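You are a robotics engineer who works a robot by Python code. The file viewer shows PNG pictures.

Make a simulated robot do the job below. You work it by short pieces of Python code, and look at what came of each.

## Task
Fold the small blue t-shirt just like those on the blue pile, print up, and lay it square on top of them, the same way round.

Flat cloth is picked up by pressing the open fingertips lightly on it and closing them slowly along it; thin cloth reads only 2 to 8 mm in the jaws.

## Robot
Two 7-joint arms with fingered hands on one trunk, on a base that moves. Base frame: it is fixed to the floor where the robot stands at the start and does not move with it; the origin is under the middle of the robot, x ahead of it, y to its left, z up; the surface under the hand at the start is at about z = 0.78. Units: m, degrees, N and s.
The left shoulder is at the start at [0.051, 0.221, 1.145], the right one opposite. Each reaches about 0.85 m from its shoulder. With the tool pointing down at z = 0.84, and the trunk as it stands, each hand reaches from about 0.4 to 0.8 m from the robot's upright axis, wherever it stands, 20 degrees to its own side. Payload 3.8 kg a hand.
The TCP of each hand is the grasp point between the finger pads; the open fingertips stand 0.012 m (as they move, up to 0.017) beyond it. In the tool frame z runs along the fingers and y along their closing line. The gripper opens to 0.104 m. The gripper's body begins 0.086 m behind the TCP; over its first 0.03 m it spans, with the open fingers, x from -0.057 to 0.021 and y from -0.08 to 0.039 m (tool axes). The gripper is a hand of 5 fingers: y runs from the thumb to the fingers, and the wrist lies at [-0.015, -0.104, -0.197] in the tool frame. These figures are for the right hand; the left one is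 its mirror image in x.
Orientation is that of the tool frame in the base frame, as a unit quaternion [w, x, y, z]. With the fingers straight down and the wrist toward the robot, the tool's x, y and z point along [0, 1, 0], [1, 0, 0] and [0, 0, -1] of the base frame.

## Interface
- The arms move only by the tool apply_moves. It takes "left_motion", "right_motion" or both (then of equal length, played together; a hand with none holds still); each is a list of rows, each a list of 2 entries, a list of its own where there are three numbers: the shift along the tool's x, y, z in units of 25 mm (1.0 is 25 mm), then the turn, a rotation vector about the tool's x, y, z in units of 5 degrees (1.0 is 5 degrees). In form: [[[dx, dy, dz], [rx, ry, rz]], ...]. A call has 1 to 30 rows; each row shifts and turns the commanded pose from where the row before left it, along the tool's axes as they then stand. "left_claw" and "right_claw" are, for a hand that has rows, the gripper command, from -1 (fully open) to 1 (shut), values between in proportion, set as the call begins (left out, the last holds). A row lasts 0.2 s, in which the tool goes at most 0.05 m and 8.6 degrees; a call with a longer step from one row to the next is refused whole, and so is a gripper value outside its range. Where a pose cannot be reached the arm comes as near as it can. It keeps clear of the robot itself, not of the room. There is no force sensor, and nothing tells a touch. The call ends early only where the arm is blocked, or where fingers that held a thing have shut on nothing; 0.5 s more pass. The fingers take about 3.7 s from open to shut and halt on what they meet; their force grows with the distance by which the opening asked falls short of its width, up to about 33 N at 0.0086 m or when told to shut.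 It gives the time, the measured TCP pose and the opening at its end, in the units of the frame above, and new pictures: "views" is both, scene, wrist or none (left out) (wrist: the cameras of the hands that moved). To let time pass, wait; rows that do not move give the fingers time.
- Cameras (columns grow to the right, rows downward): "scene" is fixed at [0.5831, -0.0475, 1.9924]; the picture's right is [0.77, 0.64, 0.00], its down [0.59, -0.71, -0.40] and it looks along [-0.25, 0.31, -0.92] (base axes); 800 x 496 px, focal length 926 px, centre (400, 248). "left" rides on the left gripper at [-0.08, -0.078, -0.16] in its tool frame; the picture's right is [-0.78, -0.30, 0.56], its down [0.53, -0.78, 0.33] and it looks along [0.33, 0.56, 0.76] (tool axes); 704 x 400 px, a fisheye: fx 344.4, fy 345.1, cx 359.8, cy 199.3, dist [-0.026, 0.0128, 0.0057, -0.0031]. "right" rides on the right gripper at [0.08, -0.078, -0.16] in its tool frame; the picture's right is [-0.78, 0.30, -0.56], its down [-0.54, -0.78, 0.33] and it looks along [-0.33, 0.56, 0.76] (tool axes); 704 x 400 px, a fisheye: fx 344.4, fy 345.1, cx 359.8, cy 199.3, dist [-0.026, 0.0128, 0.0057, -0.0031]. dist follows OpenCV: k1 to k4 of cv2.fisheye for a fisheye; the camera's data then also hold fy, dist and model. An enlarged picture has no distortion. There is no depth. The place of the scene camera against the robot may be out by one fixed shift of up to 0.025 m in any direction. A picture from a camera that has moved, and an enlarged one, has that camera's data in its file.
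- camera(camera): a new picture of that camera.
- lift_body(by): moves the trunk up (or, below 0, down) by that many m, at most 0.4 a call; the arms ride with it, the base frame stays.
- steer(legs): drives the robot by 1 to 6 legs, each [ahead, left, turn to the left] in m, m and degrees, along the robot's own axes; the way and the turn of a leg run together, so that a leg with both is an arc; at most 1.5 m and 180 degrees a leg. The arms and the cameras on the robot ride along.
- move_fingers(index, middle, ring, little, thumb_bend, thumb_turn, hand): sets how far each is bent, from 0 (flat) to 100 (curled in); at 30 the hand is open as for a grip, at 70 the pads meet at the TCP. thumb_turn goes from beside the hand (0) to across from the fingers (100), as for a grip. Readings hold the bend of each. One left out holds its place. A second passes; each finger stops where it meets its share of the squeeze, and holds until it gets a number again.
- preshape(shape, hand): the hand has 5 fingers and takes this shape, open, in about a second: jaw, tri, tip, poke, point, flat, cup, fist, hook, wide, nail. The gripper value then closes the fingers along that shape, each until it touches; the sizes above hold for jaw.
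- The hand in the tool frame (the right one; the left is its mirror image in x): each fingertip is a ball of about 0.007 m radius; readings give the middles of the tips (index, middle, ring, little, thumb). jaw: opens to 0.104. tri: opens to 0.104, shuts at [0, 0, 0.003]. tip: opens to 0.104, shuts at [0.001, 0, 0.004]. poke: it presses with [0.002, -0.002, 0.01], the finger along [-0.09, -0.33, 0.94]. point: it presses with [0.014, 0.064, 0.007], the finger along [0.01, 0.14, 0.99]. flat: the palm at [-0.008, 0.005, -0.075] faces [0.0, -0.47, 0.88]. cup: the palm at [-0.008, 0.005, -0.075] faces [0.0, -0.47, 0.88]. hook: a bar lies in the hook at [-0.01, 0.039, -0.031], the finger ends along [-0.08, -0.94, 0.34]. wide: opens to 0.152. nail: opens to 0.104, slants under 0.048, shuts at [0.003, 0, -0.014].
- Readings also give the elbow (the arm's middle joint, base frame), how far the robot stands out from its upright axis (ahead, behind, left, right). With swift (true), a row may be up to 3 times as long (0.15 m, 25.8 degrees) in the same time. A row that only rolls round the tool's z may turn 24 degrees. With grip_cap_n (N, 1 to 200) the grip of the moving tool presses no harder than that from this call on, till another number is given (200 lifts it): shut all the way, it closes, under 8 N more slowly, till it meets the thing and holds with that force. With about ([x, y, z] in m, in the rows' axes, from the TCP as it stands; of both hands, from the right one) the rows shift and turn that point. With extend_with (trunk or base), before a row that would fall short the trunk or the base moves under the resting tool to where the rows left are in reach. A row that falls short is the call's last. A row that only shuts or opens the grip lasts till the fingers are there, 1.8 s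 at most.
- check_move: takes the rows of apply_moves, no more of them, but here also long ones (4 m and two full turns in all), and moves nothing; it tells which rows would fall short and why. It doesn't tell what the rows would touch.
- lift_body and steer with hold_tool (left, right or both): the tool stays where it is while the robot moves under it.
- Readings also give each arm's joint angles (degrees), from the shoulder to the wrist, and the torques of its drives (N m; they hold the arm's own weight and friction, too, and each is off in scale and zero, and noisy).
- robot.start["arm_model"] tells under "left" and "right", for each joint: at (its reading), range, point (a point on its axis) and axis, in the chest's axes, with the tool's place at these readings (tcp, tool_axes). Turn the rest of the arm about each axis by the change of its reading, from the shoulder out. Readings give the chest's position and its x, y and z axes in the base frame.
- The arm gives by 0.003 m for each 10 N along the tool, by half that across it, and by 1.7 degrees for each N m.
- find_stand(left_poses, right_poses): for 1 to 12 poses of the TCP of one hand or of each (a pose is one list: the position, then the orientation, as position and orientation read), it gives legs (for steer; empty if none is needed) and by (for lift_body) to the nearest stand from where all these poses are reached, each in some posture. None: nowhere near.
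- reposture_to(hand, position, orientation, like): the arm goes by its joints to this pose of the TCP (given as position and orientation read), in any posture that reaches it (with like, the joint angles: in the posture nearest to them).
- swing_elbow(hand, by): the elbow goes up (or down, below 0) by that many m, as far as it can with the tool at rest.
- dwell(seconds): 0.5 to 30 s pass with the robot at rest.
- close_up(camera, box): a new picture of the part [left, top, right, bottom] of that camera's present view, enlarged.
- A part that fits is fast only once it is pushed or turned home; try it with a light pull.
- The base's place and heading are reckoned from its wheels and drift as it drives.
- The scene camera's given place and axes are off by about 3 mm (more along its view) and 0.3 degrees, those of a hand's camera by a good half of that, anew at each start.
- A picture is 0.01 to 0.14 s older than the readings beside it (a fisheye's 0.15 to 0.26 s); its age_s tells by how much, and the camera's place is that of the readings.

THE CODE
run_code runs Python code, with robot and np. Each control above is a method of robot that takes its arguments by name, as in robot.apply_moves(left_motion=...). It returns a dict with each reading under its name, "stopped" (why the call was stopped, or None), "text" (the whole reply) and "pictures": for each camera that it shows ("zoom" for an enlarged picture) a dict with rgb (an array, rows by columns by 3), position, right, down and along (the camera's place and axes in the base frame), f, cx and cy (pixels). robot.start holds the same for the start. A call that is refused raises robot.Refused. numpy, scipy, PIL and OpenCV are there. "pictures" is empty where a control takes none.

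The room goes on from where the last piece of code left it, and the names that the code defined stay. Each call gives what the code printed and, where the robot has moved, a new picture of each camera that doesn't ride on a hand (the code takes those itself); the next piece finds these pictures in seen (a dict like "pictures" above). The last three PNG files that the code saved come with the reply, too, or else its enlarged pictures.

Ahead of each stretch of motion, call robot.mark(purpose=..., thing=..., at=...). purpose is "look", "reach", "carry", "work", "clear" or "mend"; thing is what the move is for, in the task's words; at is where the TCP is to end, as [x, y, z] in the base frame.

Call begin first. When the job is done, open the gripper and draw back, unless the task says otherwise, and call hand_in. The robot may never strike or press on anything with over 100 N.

Request:
begin()

```text
The code runs in /workdir/runs/start0.
time: 0.0
left_position: [0.3712, 0.47, 1.0963]
left_orientation: [0.0, 0.705, 0.71, -0.001]
left_grip_width: 0.1038
left_shape: jaw
left_bend: [30.0, 30.0, 30.0, 30.0, 30.0, 97.0]
left_fingertips: [[-0.0062, 0.0581, 0.0033], [0.0114, 0.0595, 0.0039], [0.028, 0.0603, 0.0003], [0.0436, 0.057, -0.0191], [0.0006, -0.0592, 0.002]]
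left_joint angles: [-2.8, 66.0, 56.7, 118.0, 78.5, -102.7, 7.9]
left_joint torques: [2.43, 11.42, 5.96, 0.28, -0.24, 0.78, -0.11]
left_elbow: [0.0491, 0.4981, 1.0483]
right_position: [0.5801, 0.0219, 1.056]
right_orientation: [-0.001, 0.707, 0.707, -0.005]
right_grip_width: 0.1038
right_shape: jaw
right_bend: [30.0, 30.0, 30.0, 30.0, 30.0, 97.0]
right_fingertips: [[0.0057, 0.0585, 0.0026], [-0.0114, 0.0591, 0.0048], [-0.0282, 0.059, 0.0002], [-0.043, 0.0572, -0.0187], [-0.0002, -0.0588, 0.002]]
right_joint angles: [97.7, 15.8, -71.4, 85.5, -126.0, 93.3, -117.4]
right_joint torques: [17.19, -0.81, 8.11, 0.12, -0.77, -0.46, 0.06]
right_elbow: [0.3401, -0.273, 1.152]
trunk travel left (down, up): [-0.223, 0.233]
robot x, y, heading: [-0.0008, 0.0018, 0.2]
stands out: [0.66, 0.32, 0.56, 0.34]
chest position: [0.0116, 0.0001, 1.1506]
chest axes: [[0.9897, 0.0, -0.1431], [0.0, 1.0, -0.0001], [0.1431, 0.0001, 0.9897]]
at 0 s; pictures: scene
```

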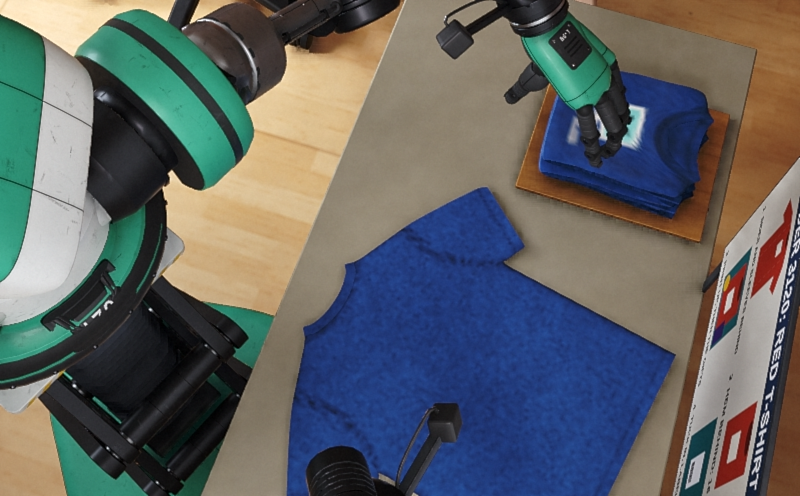

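```python
from PIL import Image
import json
print({k:(v if k not in('pictures','text') else None) for k,v in robot.start.items()})
def save(p,name,scale=1):
    im=Image.fromarray(p['rgb'])
    if scale!=1: im=im.resize((int(im.width*scale),int(im.height*scale)),Image.LANCZOS)
    im.save(name)
P={}
for c in ['scene','left','right']:
    r=robot.camera(camera=c); P[c]=r['pictures'][c]
    print(c,{k:v for k,v in P[c].items() if k!='rgb'})
    save(P[c],c+'.png',2)
```

```text
{'stopped': None, 'text': None, 'time': 0.0, 'left_position': [0.3712, 0.47, 1.0963], 'left_orientation': [0.0, 0.705, 0.71, -0.001], 'left_grip_width': 0.1038, 'left_shape': 'jaw', 'left_bend': [30.0, 30.0, 30.0, 30.0, 30.0, 97.0], 'left_fingertips': [[-0.0062, 0.0581, 0.0033], [0.0114, 0.0595, 0.0039], [0.028, 0.0603, 0.0003], [0.0436, 0.057, -0.0191], [0.0006, -0.0592, 0.002]], 'left_joint angles': [-2.8, 66.0, 56.7, 118.0, 78.5, -102.7, 7.9], 'left_joint torques': [2.43, 11.42, 5.96, 0.28, -0.24, 0.78, -0.11], 'left_elbow': [0.0491, 0.4981, 1.0483], 'right_position': [0.5801, 0.0219, 1.056], 'right_orientation': [-0.001, 0.707, 0.707, -0.005], 'right_grip_width': 0.1038, 'right_shape': 'jaw', 'right_bend': [30.0, 30.0, 30.0, 30.0, 30.0, 97.0], 'right_fingertips': [[0.0057, 0.0585, 0.0026], [-0.0114, 0.0591, 0.0048], [-0.0282, 0.059, 0.0002], [-0.043, 0.0572, -0.0187], [-0.0002, -0.0588, 0.002]], 'right_joint angles': [97.7, 15.8, -71.4, 85.5, -126.0, 93.3, -117.4], 'right_joint torques': [17.19, -0.81, 8.11, 0.12, -0.77, -0.46, 0.06], 'right_elbow': [0.3401, -0.273, 1.152], 'trunk travel left (down, up)': [-0.223, 0.233], 'robot x, y, heading': [-0.0008, 0.0018, 0.2], 'stands out': [0.66, 0.32, 0.56, 0.34], 'chest position': [0.0116, 0.0001, 1.1506], 'chest axes': [[0.9897, 0.0, -0.1431], [0.0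, 1.0, -0.0001], [0.1431, 0.0001, 0.9897]], 'pictures': None, 'arm_model': {'left': {'at': [-2.8, 66.0, 56.67, 117.99, 78.45, -102.7, 7.92], 'range': [[-66.0, 170.0], [-23.0, 147.0], [-147.0, 147.0], [2.0, 144.0], [-164.0, 164.0], [-115.0, 115.0], [-172.0, 172.0]], 'point': [[0.0397, 0.1519, 0.0002], [0.0397, 0.221, 0.0003], [0.038, 0.301, -0.0353], [0.0513, 0.4978, -0.0966], [0.1141, 0.5129, -0.0088], [0.2316, 0.4841, 0.1786], [0.2706, 0.4843, 0.1398]], 'axis': [[0.0, -1.0, -0.0001], [0.9988, 0.0, -0.0485], [0.0198, -0.9136, 0.4061], [0.8102, -0.2234, -0.542], [-0.5266, 0.1288, -0.8403], [-0.0901, -0.9913, -0.0954], [-0.7088, -0.0035, 0.7054]], 'slides': [False, False, False, False, False, False, False], 'tcp': [0.363, 0.4697, -0.0018], 'tool_axes': [[-0.0071, 1.0, -0.0022], [0.9899, 0.0074, 0.1415], [0.1415, -0.0012, -0.9899]]}, 'right': {'at': [97.72, 15.76, -71.4, 85.53, -125.99, 93.3, -117.39], 'range': [[-66.0, 170.0], [-23.0, 147.0], [-147.0, 147.0], [2.0, 144.0], [-164.0, 164.0], [-115.0, 115.0], [-172.0, 172.0]], 'point': [[0.0397, -0.1522, 0.0002], [0.0397, -0.2212, 0.0002], [0.1233, -0.245, 0.0115], [0.3245, -0.2736, 0.0484], [0.3821, -0.1905, 0.0892], [0.4458, 0.0076, 0.1694], [0.4846, 0.0074, 0.1304]], 'axis': [[0.0, -1.0, -0.0001], [0.1346, 0.0001, -0.9909], [0.9537, -0.2715, 0.1295], [-0.2134, -0.3071, 0.9274], [0.2858, 0.8881, 0.3599], [-0.6305, 0.4571, -0.6273], [0.704, -0.0036, -0.7102]], 'slides': [False, False, False, False, False, False, False], 'tcp': [0.5759, 0.0217, -0.012], 'tool_axes': [[0.0002, 1.0, -0.0049], [0.9909, 0.0005, 0.1348], [0.1348, -0.0049, -0.9909]]}}}
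scene {'position': array([ 0.5831, -0.0475,  1.9924]), 'right': array([0.7697, 0.6385, 0.    ]), 'down': array([ 0.5861, -0.7065, -0.3968]), 'along': array([-0.2533,  0.3054, -0.9179]), 'f': 925.5, 'cx': 400.0, 'cy': 248.0, 'age_s': 0.029}
left {'position': array([0.2955, 0.3895, 1.2566]), 'right': array([-0.2899, -0.7794, -0.5555]), 'down': array([-0.7808,  0.5282, -0.3338]), 'along': array([ 0.5535,  0.337 , -0.7615]), 'f': 344.4, 'cx': 359.8, 'cy': 199.3, 'fy': 345.1, 'dist': array([-0.026 ,  0.0128,  0.0057, -0.0031]), 'model': 'fisheye', 'age_s': 0.195}
right {'position': array([0.5042, 0.1021, 1.2159]), 'right': array([ 0.3004, -0.7727,  0.5592]), 'down': array([-0.7785, -0.5374, -0.3244]), 'along': array([ 0.5511, -0.3379, -0.763 ]), 'f': 344.4, 'cx': 359.8, 'cy': 199.3, 'fy': 345.1, 'dist': array([-0.026 ,  0.0128,  0.0057, -0.0031]), 'model': 'fisheye', 'age_s': 0.23}
at 0 s; pictures: scene.png, left.png, right.png
```

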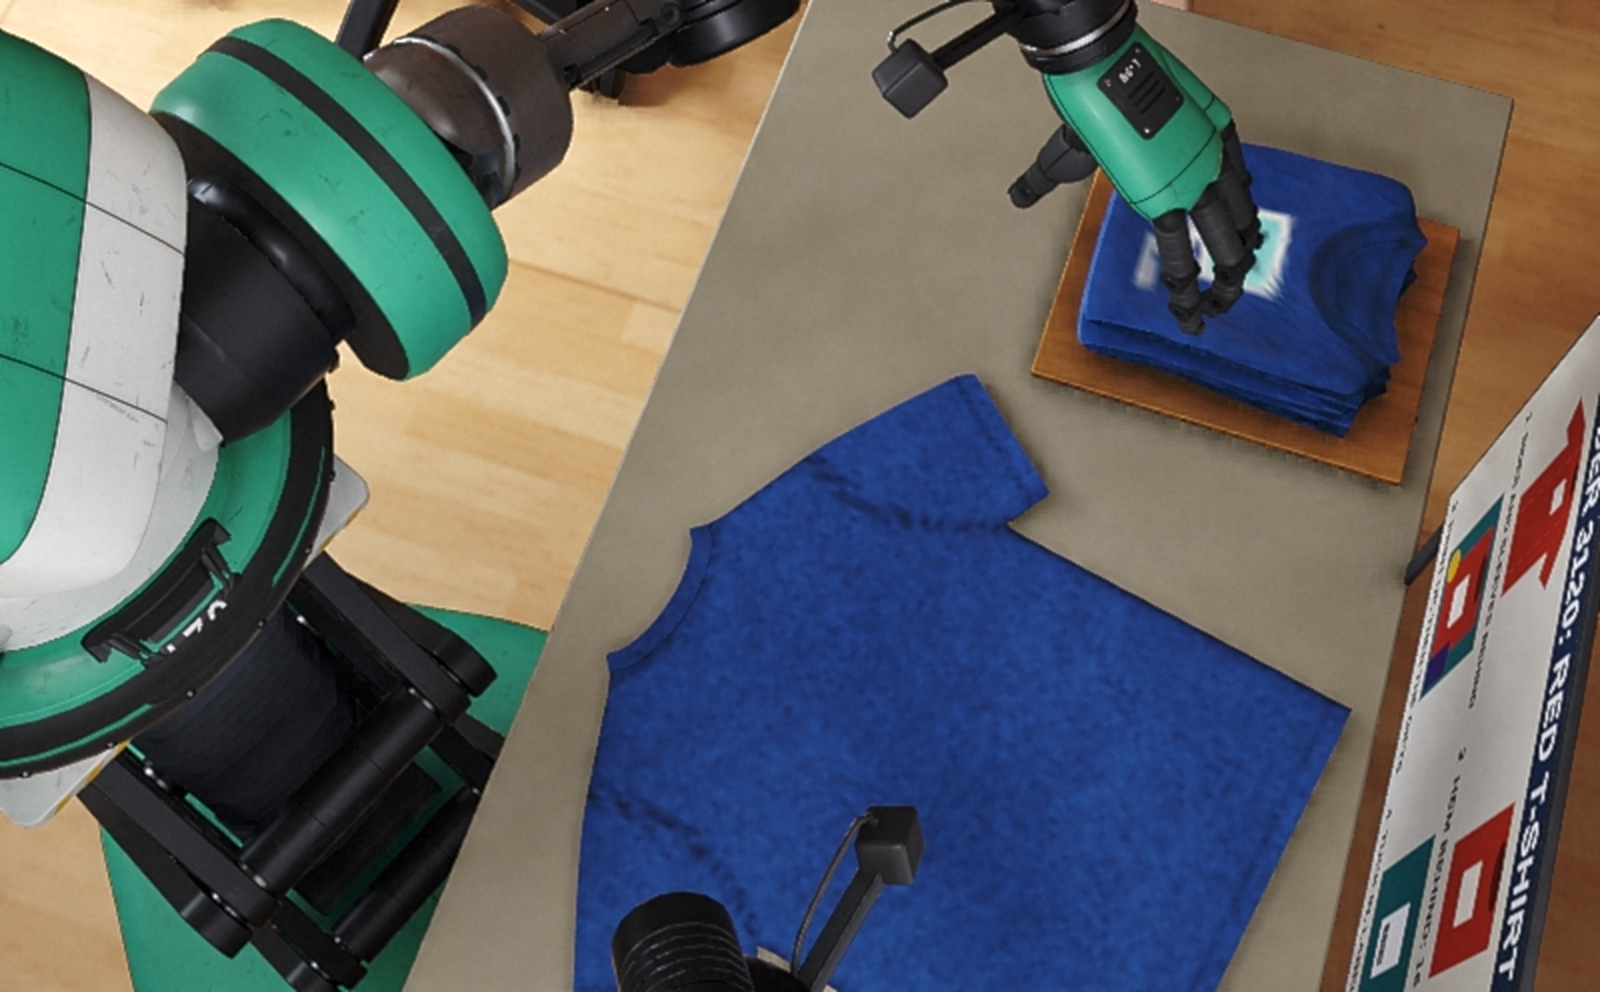

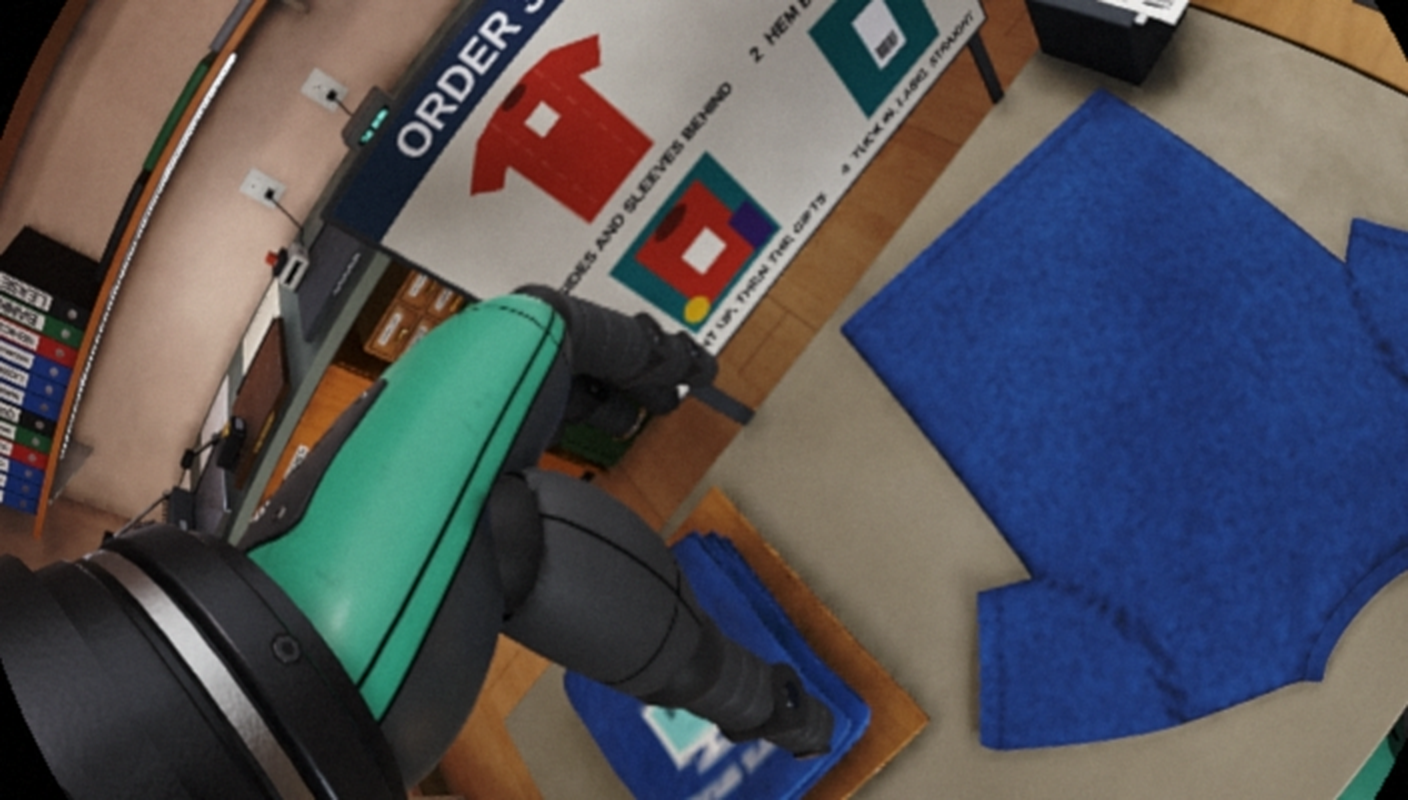

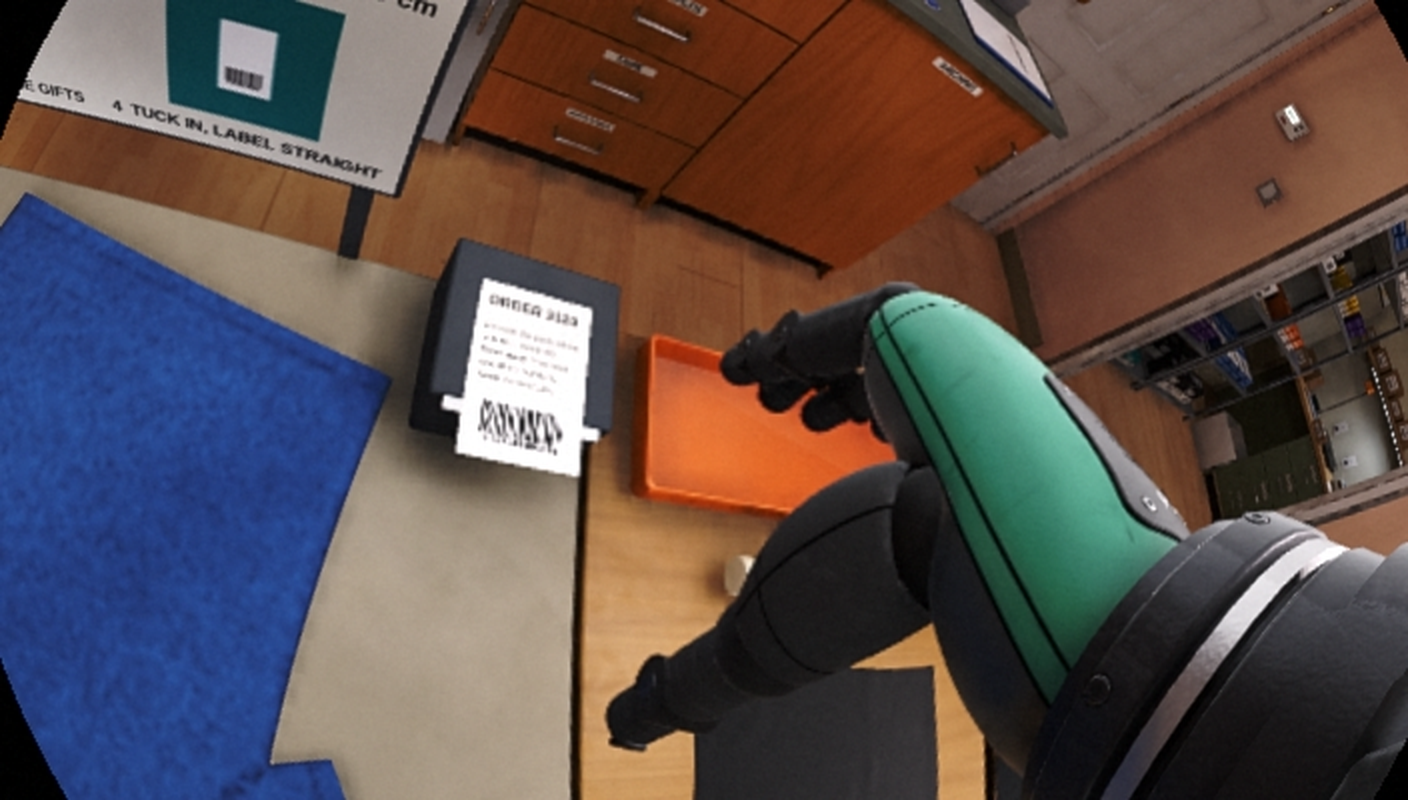

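```python
import cv2
from PIL import ImageDraw
def proj(p,X):
    X=np.asarray(X,float); d=X-np.array(p['position'])
    x=d@np.array(p['right']); y=d@np.array(p['down']); z=d@np.array(p['along'])
    if p.get('model')=='fisheye':
        r=np.hypot(x,y); th=np.arctan2(r,z); k=p['dist']
        td=th*(1+k[0]*th**2+k[1]*th**4+k[2]*th**6+k[3]*th**8)
        s=td/np.maximum(r,1e-9)
        u=p['f']*x*s+p['cx']; v=p['fy']*y*s+p['cy']
        u=np.where(th>1.35,-1e4,u)
    else:
        u=p['f']*x/z+p['cx']; v=p['f']*y/z+p['cy']
        u=np.where(z<=0,-1e4,u)
    return np.stack([u,v],-1)
def ray(p,u,v):
    if p.get('model')=='fisheye':
        a=(u-p['cx'])/p['f']; b=(v-p['cy'])/p['fy']; td=np.hypot(a,b); k=p['dist']; th=td
        for _ in range(20): th=td/(1+k[0]*th**2+k[1]*th**4+k[2]*th**6+k[3]*th**8)
        s=np.sin(th)/max(td,1e-9); d=np.array([a*s,b*s,np.cos(th)])
    else:
        d=np.array([(u-p['cx'])/p['f'],(v-p['cy'])/p['f'],1.0])
    D=d[0]*np.array(p['right'])+d[1]*np.array(p['down'])+d[2]*np.array(p['along'])
    return D/np.linalg.norm(D)
def onplane(p,u,v,z=0.78):
    D=ray(p,u,v); o=np.array(p['position']); return o+D*(z-o[2])/D[2]
def tri(obs):
    A=np.zeros((3,3));b=np.zeros(3)
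    for p,u,v in obs:
        D=ray(p,u,v);M=np.eye(3)-np.outer(D,D);A+=M;b+=M@np.array(p['position'])
    X=np.linalg.solve(A,b)
    return X,[float(np.linalg.norm(np.cross(X-np.array(p['position']),ray(p,u,v)))) for p,u,v in obs]
def ortho(p,name=None,z=0.78,xr=(0.1,0.95),yr=(-0.4,0.9),res=0.001,grid=0.05,pts=()):
    # up = +x, left = +y
    xs=np.arange(xr[1],xr[0],-res); ys=np.arange(yr[1],yr[0],-res)
    X=np.stack([*np.meshgrid(xs,ys,indexing='ij'),np.full((len(xs),len(ys)),z)],-1)
    uv=proj(p,X).astype(np.float32)
    im=cv2.remap(p['rgb'],uv[...,0],uv[...,1],cv2.INTER_CUBIC)
    I=Image.fromarray(im); d=ImageDraw.Draw(I,'RGBA')
    if grid:
        for gx in np.arange(np.ceil(xr[0]/grid)*grid,xr[1],grid):
            r=(xr[1]-gx)/res; d.line([(0,r),(I.width,r)],fill=(255,255,255,60)); d.text((2,r-11),'%.2f'%gx,fill=(255,255,0,255))
        for gy in np.arange(np.ceil(yr[0]/grid)*grid,yr[1],grid):
            c=(yr[1]-gy)/res; d.line([(c,0),(c,I.height)],fill=(255,255,255,60)); d.text((c+2,2),'%.2f'%gy,fill=(255,255,0,255))
    for q in pts:
        c=(yr[1]-q[1])/res; r=(xr[1]-q[0])/res; d.ellipse([c-3,r-3,c+3,r+3],outline=(255,0,0,255))
    if name: I.save(name)
    return im
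for c in P: ortho(P[c],'o_'+c+'.png')
```

```text
at 0 s; pictures: o_scene.png, o_left.png, o_right.png
```

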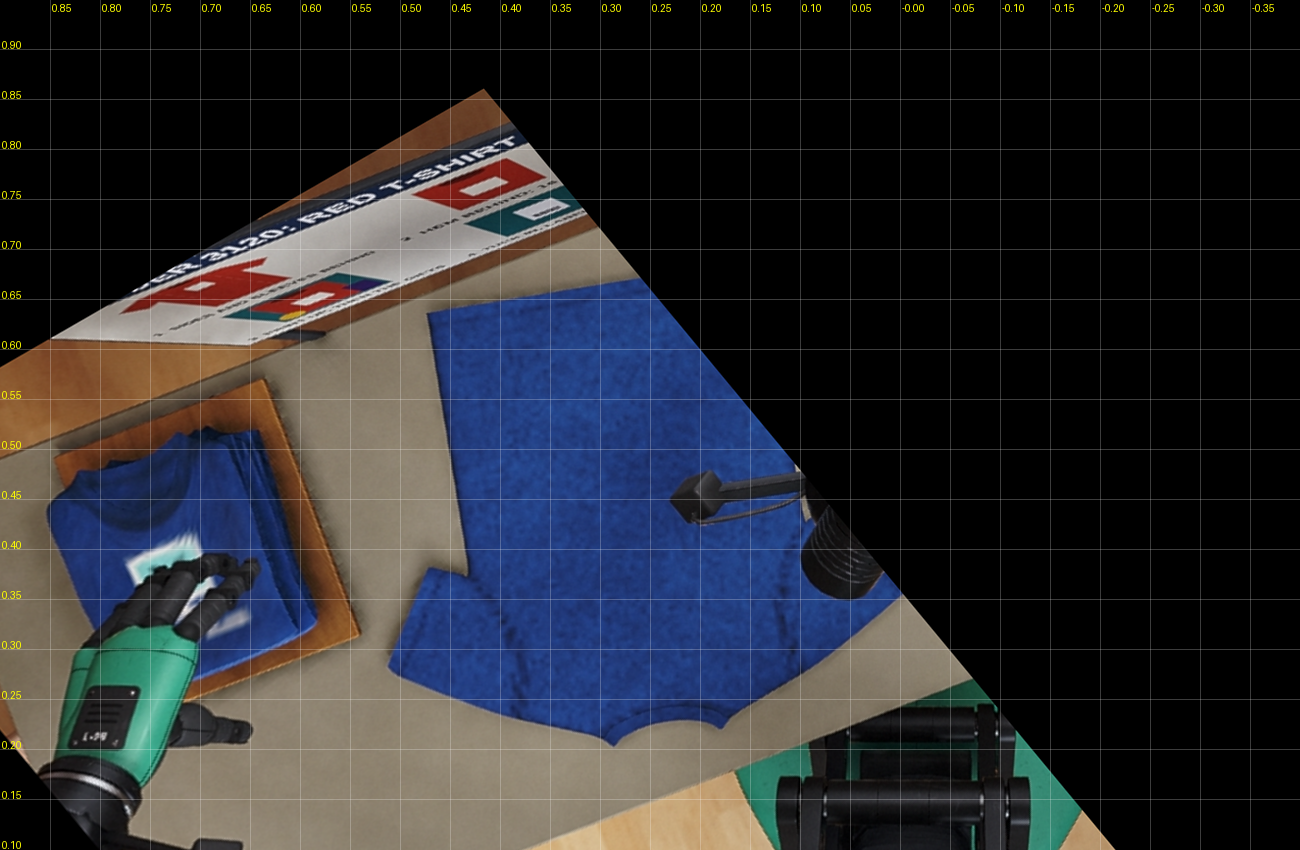

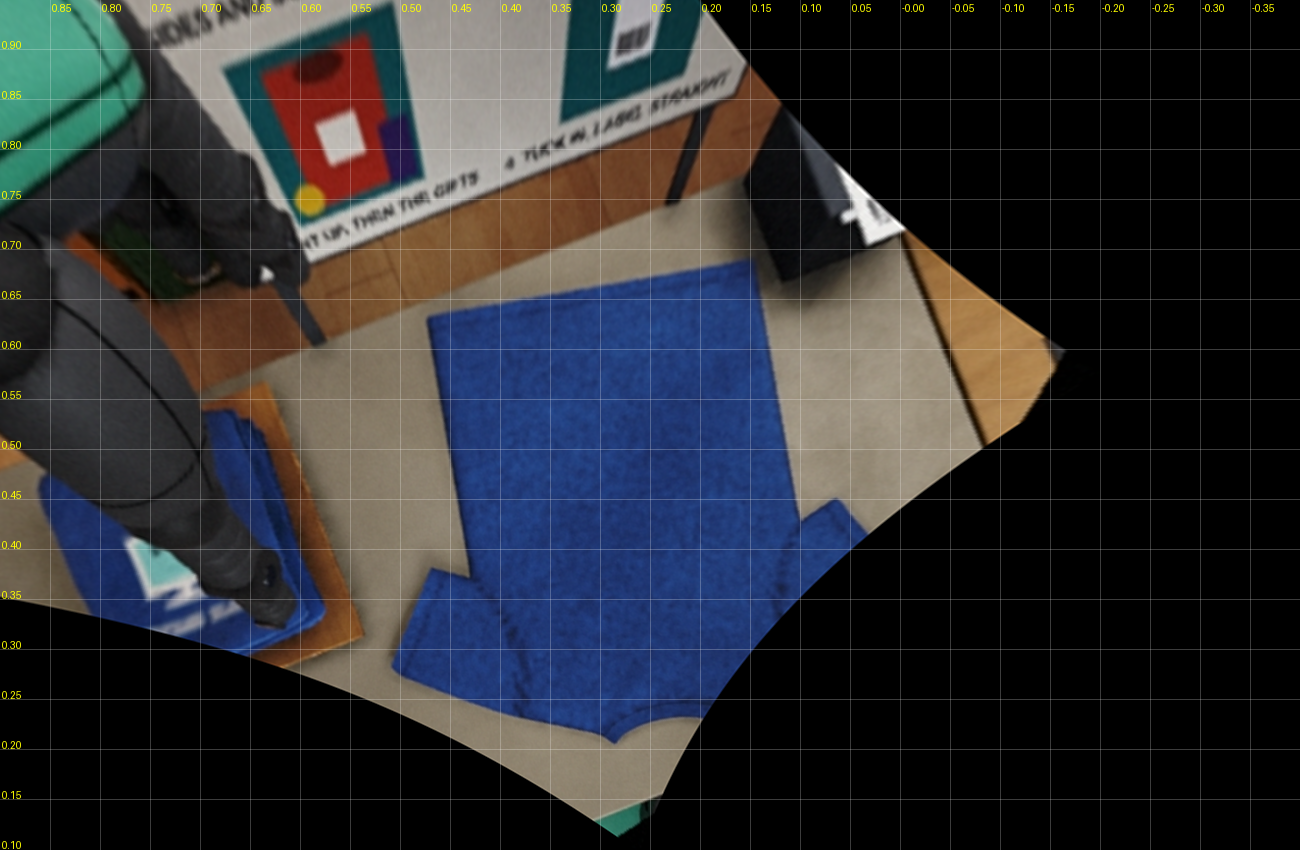

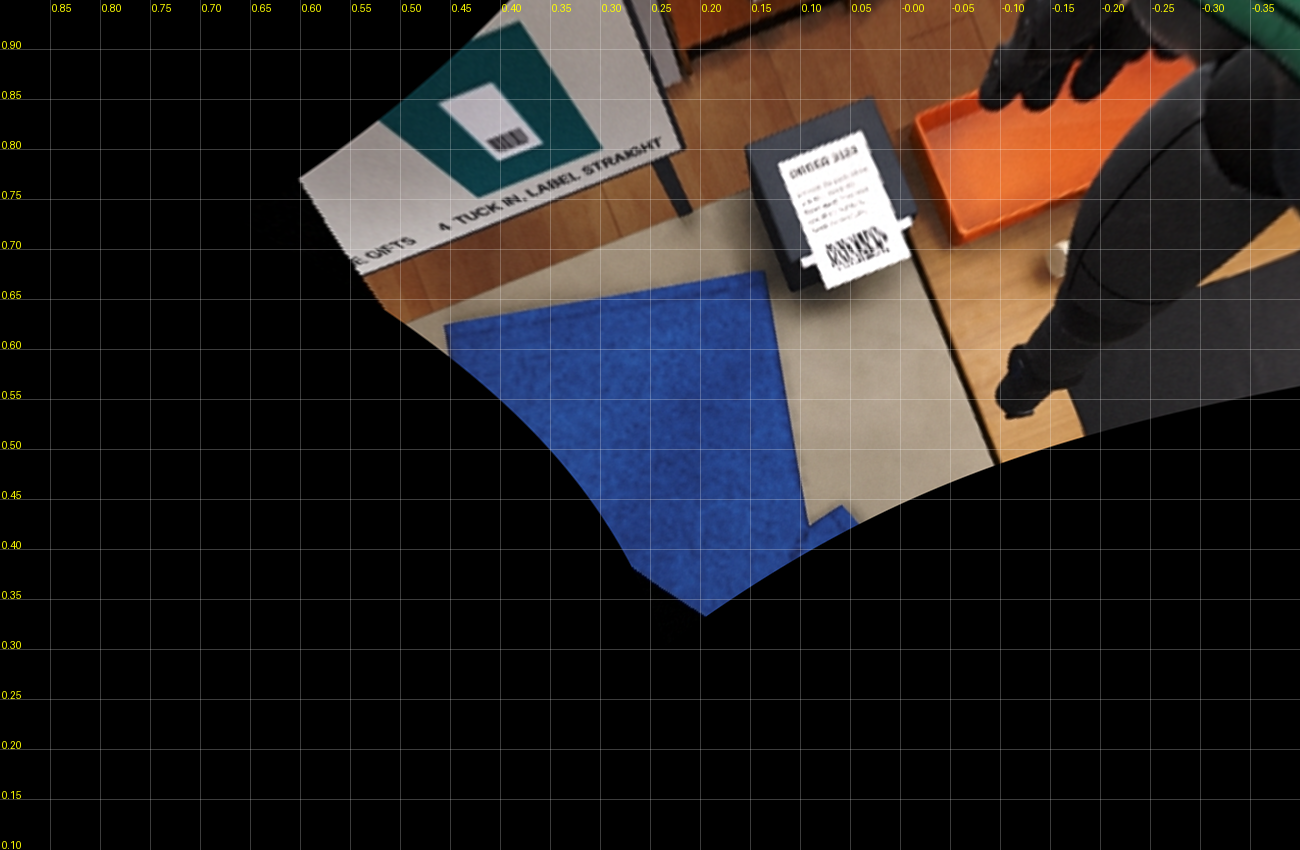

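```python
r=robot.close_up(camera='scene',box=[500,50,750,250]); Z1=r['pictures']['zoom']; print(Z1['rgb'].shape); save(Z1,'z1.png',1.5)
r=robot.close_up(camera='left',box=[260,230,480,400]); Z2=r['pictures']['zoom']; save(Z2,'z2.png',1.5)
r=robot.close_up(camera='scene',box=[640,150,800,496]); Z3=r['pictures']['zoom']; Image.fromarray(Z3['rgb']).rotate(90,expand=True).resize((1300,600)).save('z3.png')
```

```text
(496, 800, 3)
at 0 s; pictures: z1.png, z2.png, z3.png
```

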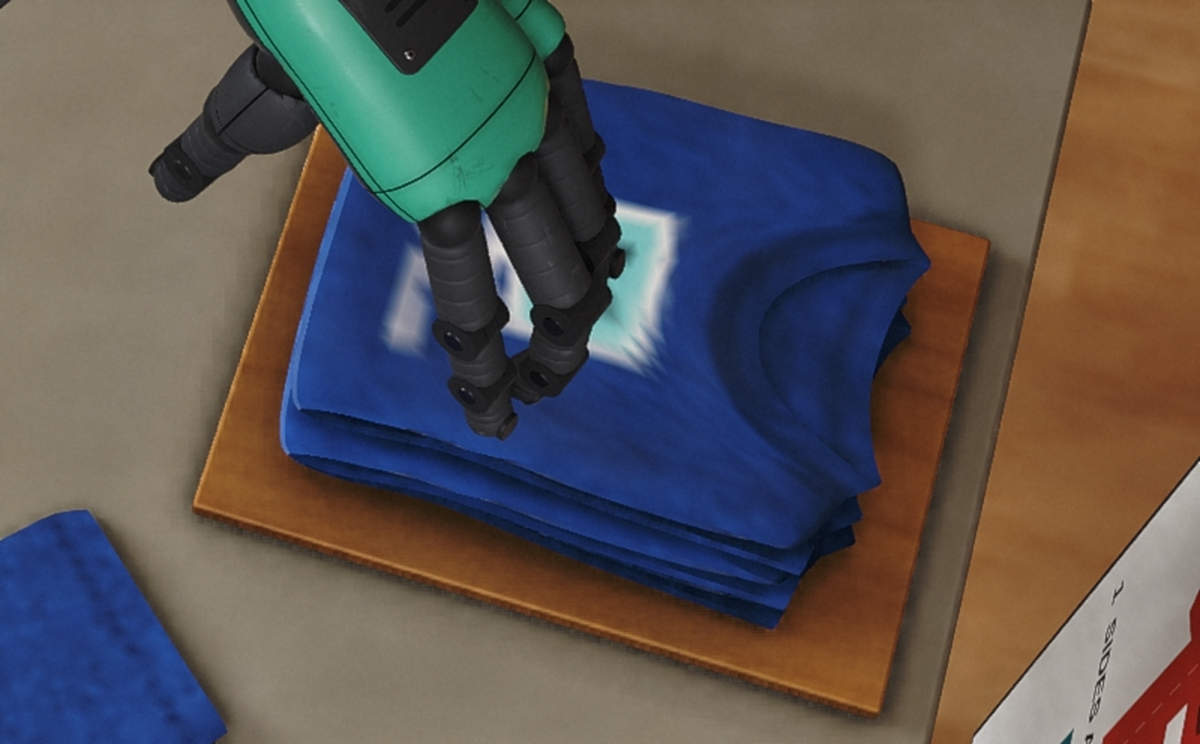

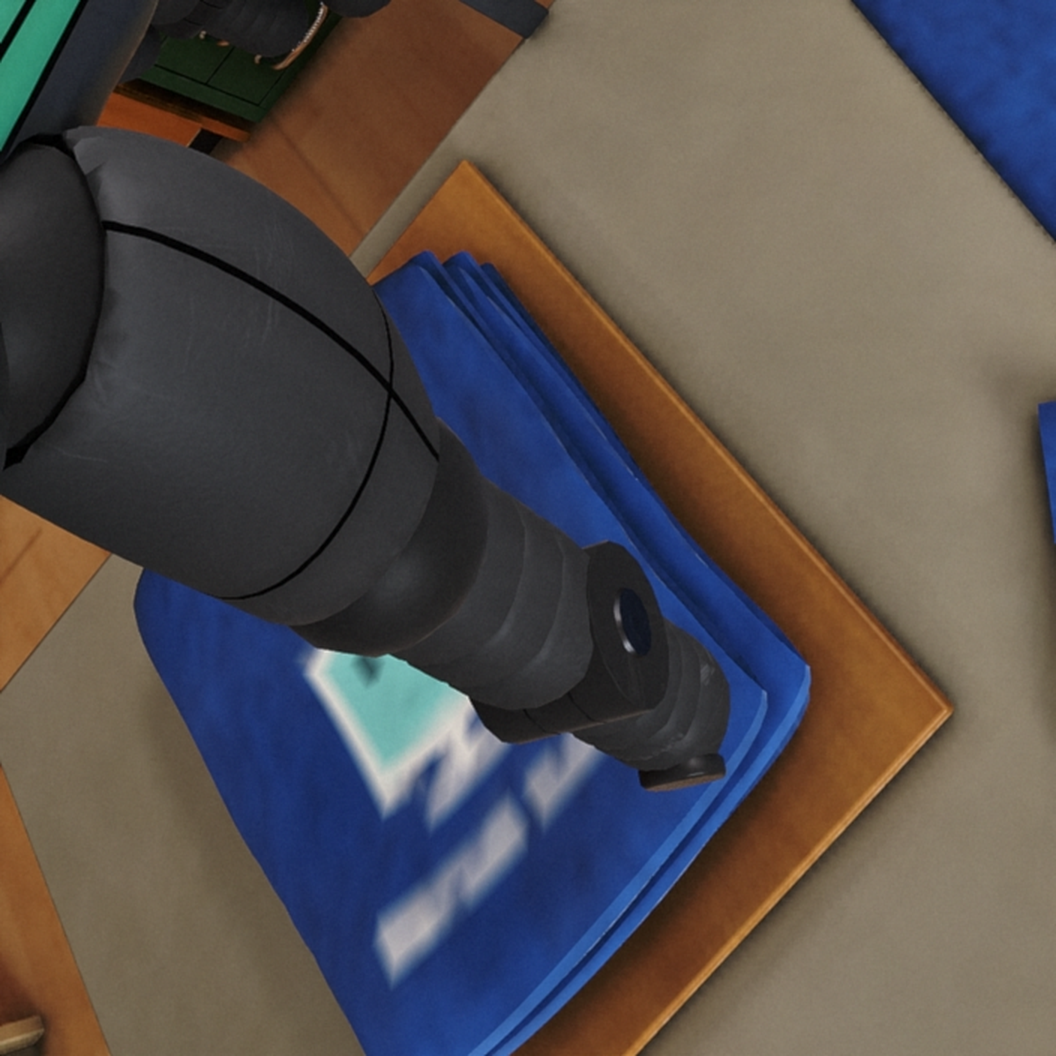

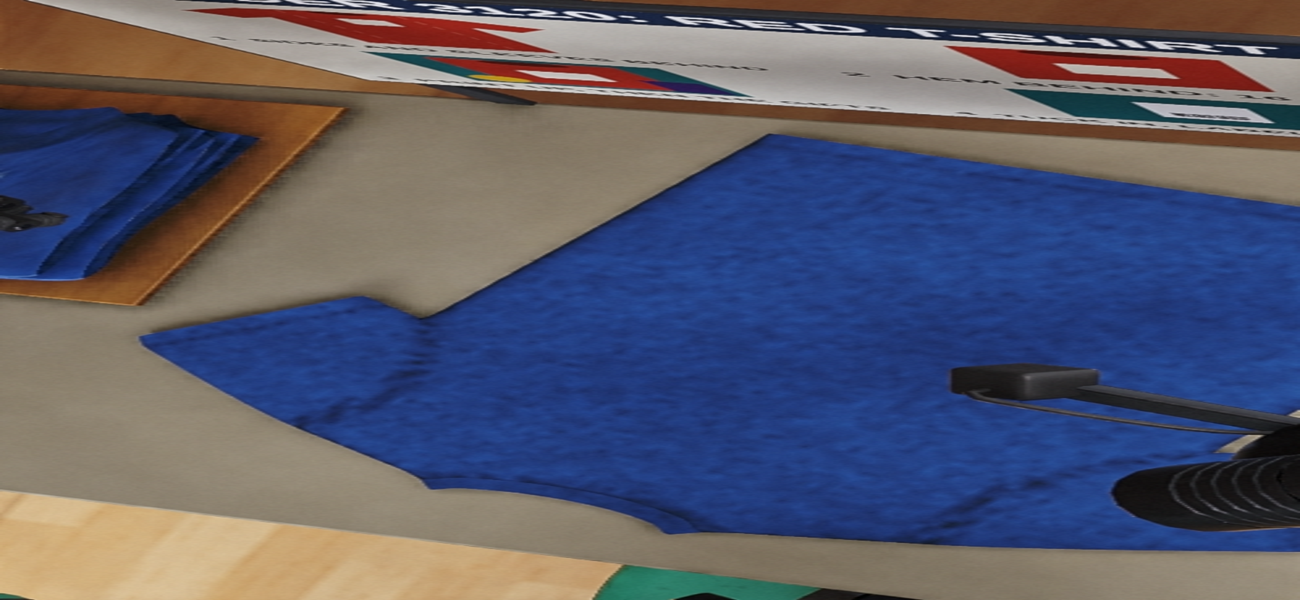

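```python
r=robot.close_up(camera='left',box=[150,0,510,200]); Z4=r['pictures']['zoom']; save(Z4,'z4.png',1.5)
r=robot.close_up(camera='right',box=[0,0,330,250]); Z5=r['pictures']['zoom']; save(Z5,'z5.png',1.5)
S=P['scene'];L=P['left'];R=P['right']
print('hemL',tri([(S,1351/2,710/2),(L,841/2,329/2),(R,26/2,193/2)]), tri([(S,1351/2,710/2),(L,841/2,329/2)]),tri([(L,841/2,329/2),(R,26/2,193/2)]))
print('hemR',tri([(L,1101/2,89/2),(R,391/2,379/2)]))
print('pitR',tri([(L,1346/2,262/2),(R,271/2,764/2)]))
print('pitL',tri([(S,1008/2,523/2),(L,1031/2,576/2)]))
print('slvL',tri([(S,1049/2,492/2),(L,978/2,593/2)]))
print('slvL2',tri([(S,974/2,374/2),(L,981/2,746/2)]))
print('neckL',tri([(S,692/2,529/2),(L,1321/2,681/2)]))
print('board near',tri([(Z1,193/1.5,507/1.5),(Z2,953/1.5,709/1.5)]))
print('board far',tri([(Z1,880/1.5,712/1.5),(Z2,465/1.5,159/1.5)]))
print('pile top near',tri([(Z1,297/1.5,407/1.5),(Z2,765/1.5,692/1.5)]))
print('pile top far',tri([(Z1,790/1.5,549/1.5),(Z2,425/1.5,252/1.5)]))
print('print corner',tri([(Z1,688/1.5,215/1.5),(Z2,303/1.5,670/1.5)]))
print(Z2['rgb'].shape)
```

```text
hemL (array([0.63662647, 0.47519512, 0.76340571]), [0.004963658645866715, 0.00478880318190774, 0.00827295636585744]) (array([0.63777344, 0.47515363, 0.77136818]), [0.0015431441110273436, 0.0015431441110273926]) (array([0.63381583, 0.47119472, 0.76627373]), [0.006107344166699296, 0.006107344166699402])
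hemR (array([0.68893383, 0.1403499 , 0.77035913]), [0.006588767213223584, 0.006588767213223619])
pitR (array([0.42700132, 0.09195529, 0.77474275]), [0.0038217903935581074, 0.00382179039355809])
pitL (array([0.37445017, 0.43143839, 0.78235527]), [0.002069404621413993, 0.002069404621413977])
slvL (array([0.38244275, 0.47007106, 0.78027851]), [0.0018837010608456638, 0.0018837010608456811])
slvL2 (array([0.28321597, 0.51053851, 0.78061434]), [0.0023145856189146327, 0.0023145856189147472])
neckL (array([0.20675418, 0.28647158, 0.78343142]), [0.00023077282581165, 0.00023077282581170577])
board near (array([0.31516693, 0.53713538, 0.78141461]), [0.0027466240068014605, 0.002746624006801303])
board far (array([0.57255885, 0.64071864, 0.7709834 ]), [0.002283410814652891, 0.002283410814652837])
pile top near (array([0.33311649, 0.56950269, 0.83740582]), [0.0024196555108356318, 0.002419655510835369])
pile top far (array([0.51130443, 0.63804962, 0.83528269]), [0.003665025806954347, 0.003665025806954422])
print corner (array([0.39845791, 0.75038363, 0.81559063]), [0.0027601476400359805, 0.0027601476400361297])
(704, 704, 3)
at 0 s; pictures: z4.png, z5.png
```

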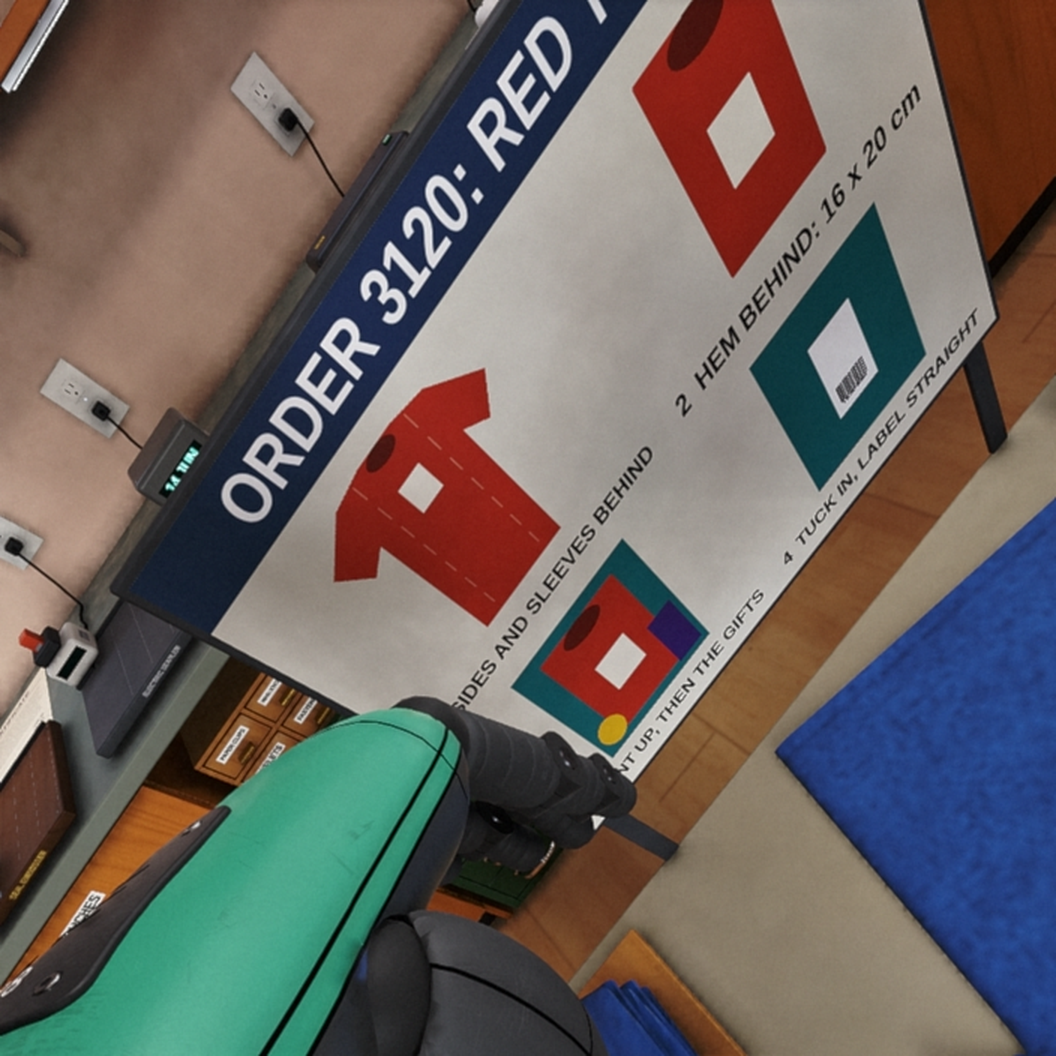

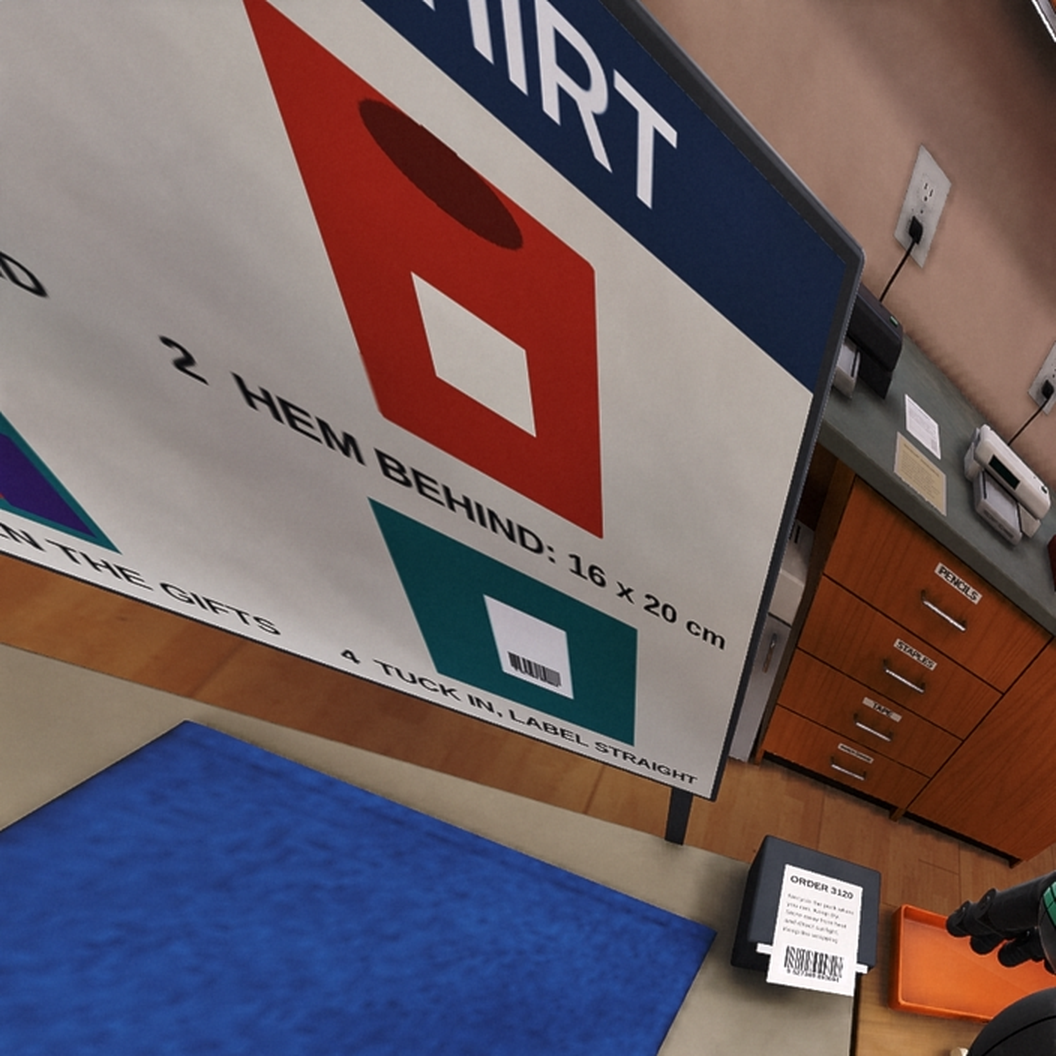

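```python
ortho(Z1,'p1.png',z=0.83,xr=(0.2,0.62),yr=(0.48,0.9),res=0.0004,grid=0.02);
ortho(Z2,'p2.png',z=0.83,xr=(0.2,0.62),yr=(0.48,0.9),res=0.0004,grid=0.02);
def quat2R(q):
    from scipy.spatial.transform import Rotation as Ro
    return Ro.from_quat([q[1],q[2],q[3],q[0]]).as_matrix()
st=robot.start
RL=quat2R(st['left_orientation'])
tips=np.array(st['left_position'])+np.array(st['left_fingertips'])@RL.T
print(tips)
uv=proj(Z1,tips); print(uv*1.5)
I=Image.fromarray(Z1['rgb']).resize((1600,992),Image.LANCZOS); d=ImageDraw.Draw(I)
for u,v in uv*2: d.ellipse([u-21,v-21,u+21,v+21],outline=(255,0,0))
I.save('p3.png'); print(Z1['f'])
```

```text
[[0.42933767 0.46420602 1.09292633]
 [0.43061239 0.4818146  1.09229956]
 [0.43130011 0.49842493 1.09587504]
 [0.42791725 0.51402872 1.11525771]
 [0.31199448 0.47017884 1.09438313]]
[[465.79728033 416.99926604]
 [502.94603006 380.36314233]
 [539.07374917 338.220431  ]
 [573.31113503 263.30235551]
 [162.21968642 185.17035602]]
2295.4
at 0 s; pictures: p1.png, p2.png, p3.png
```

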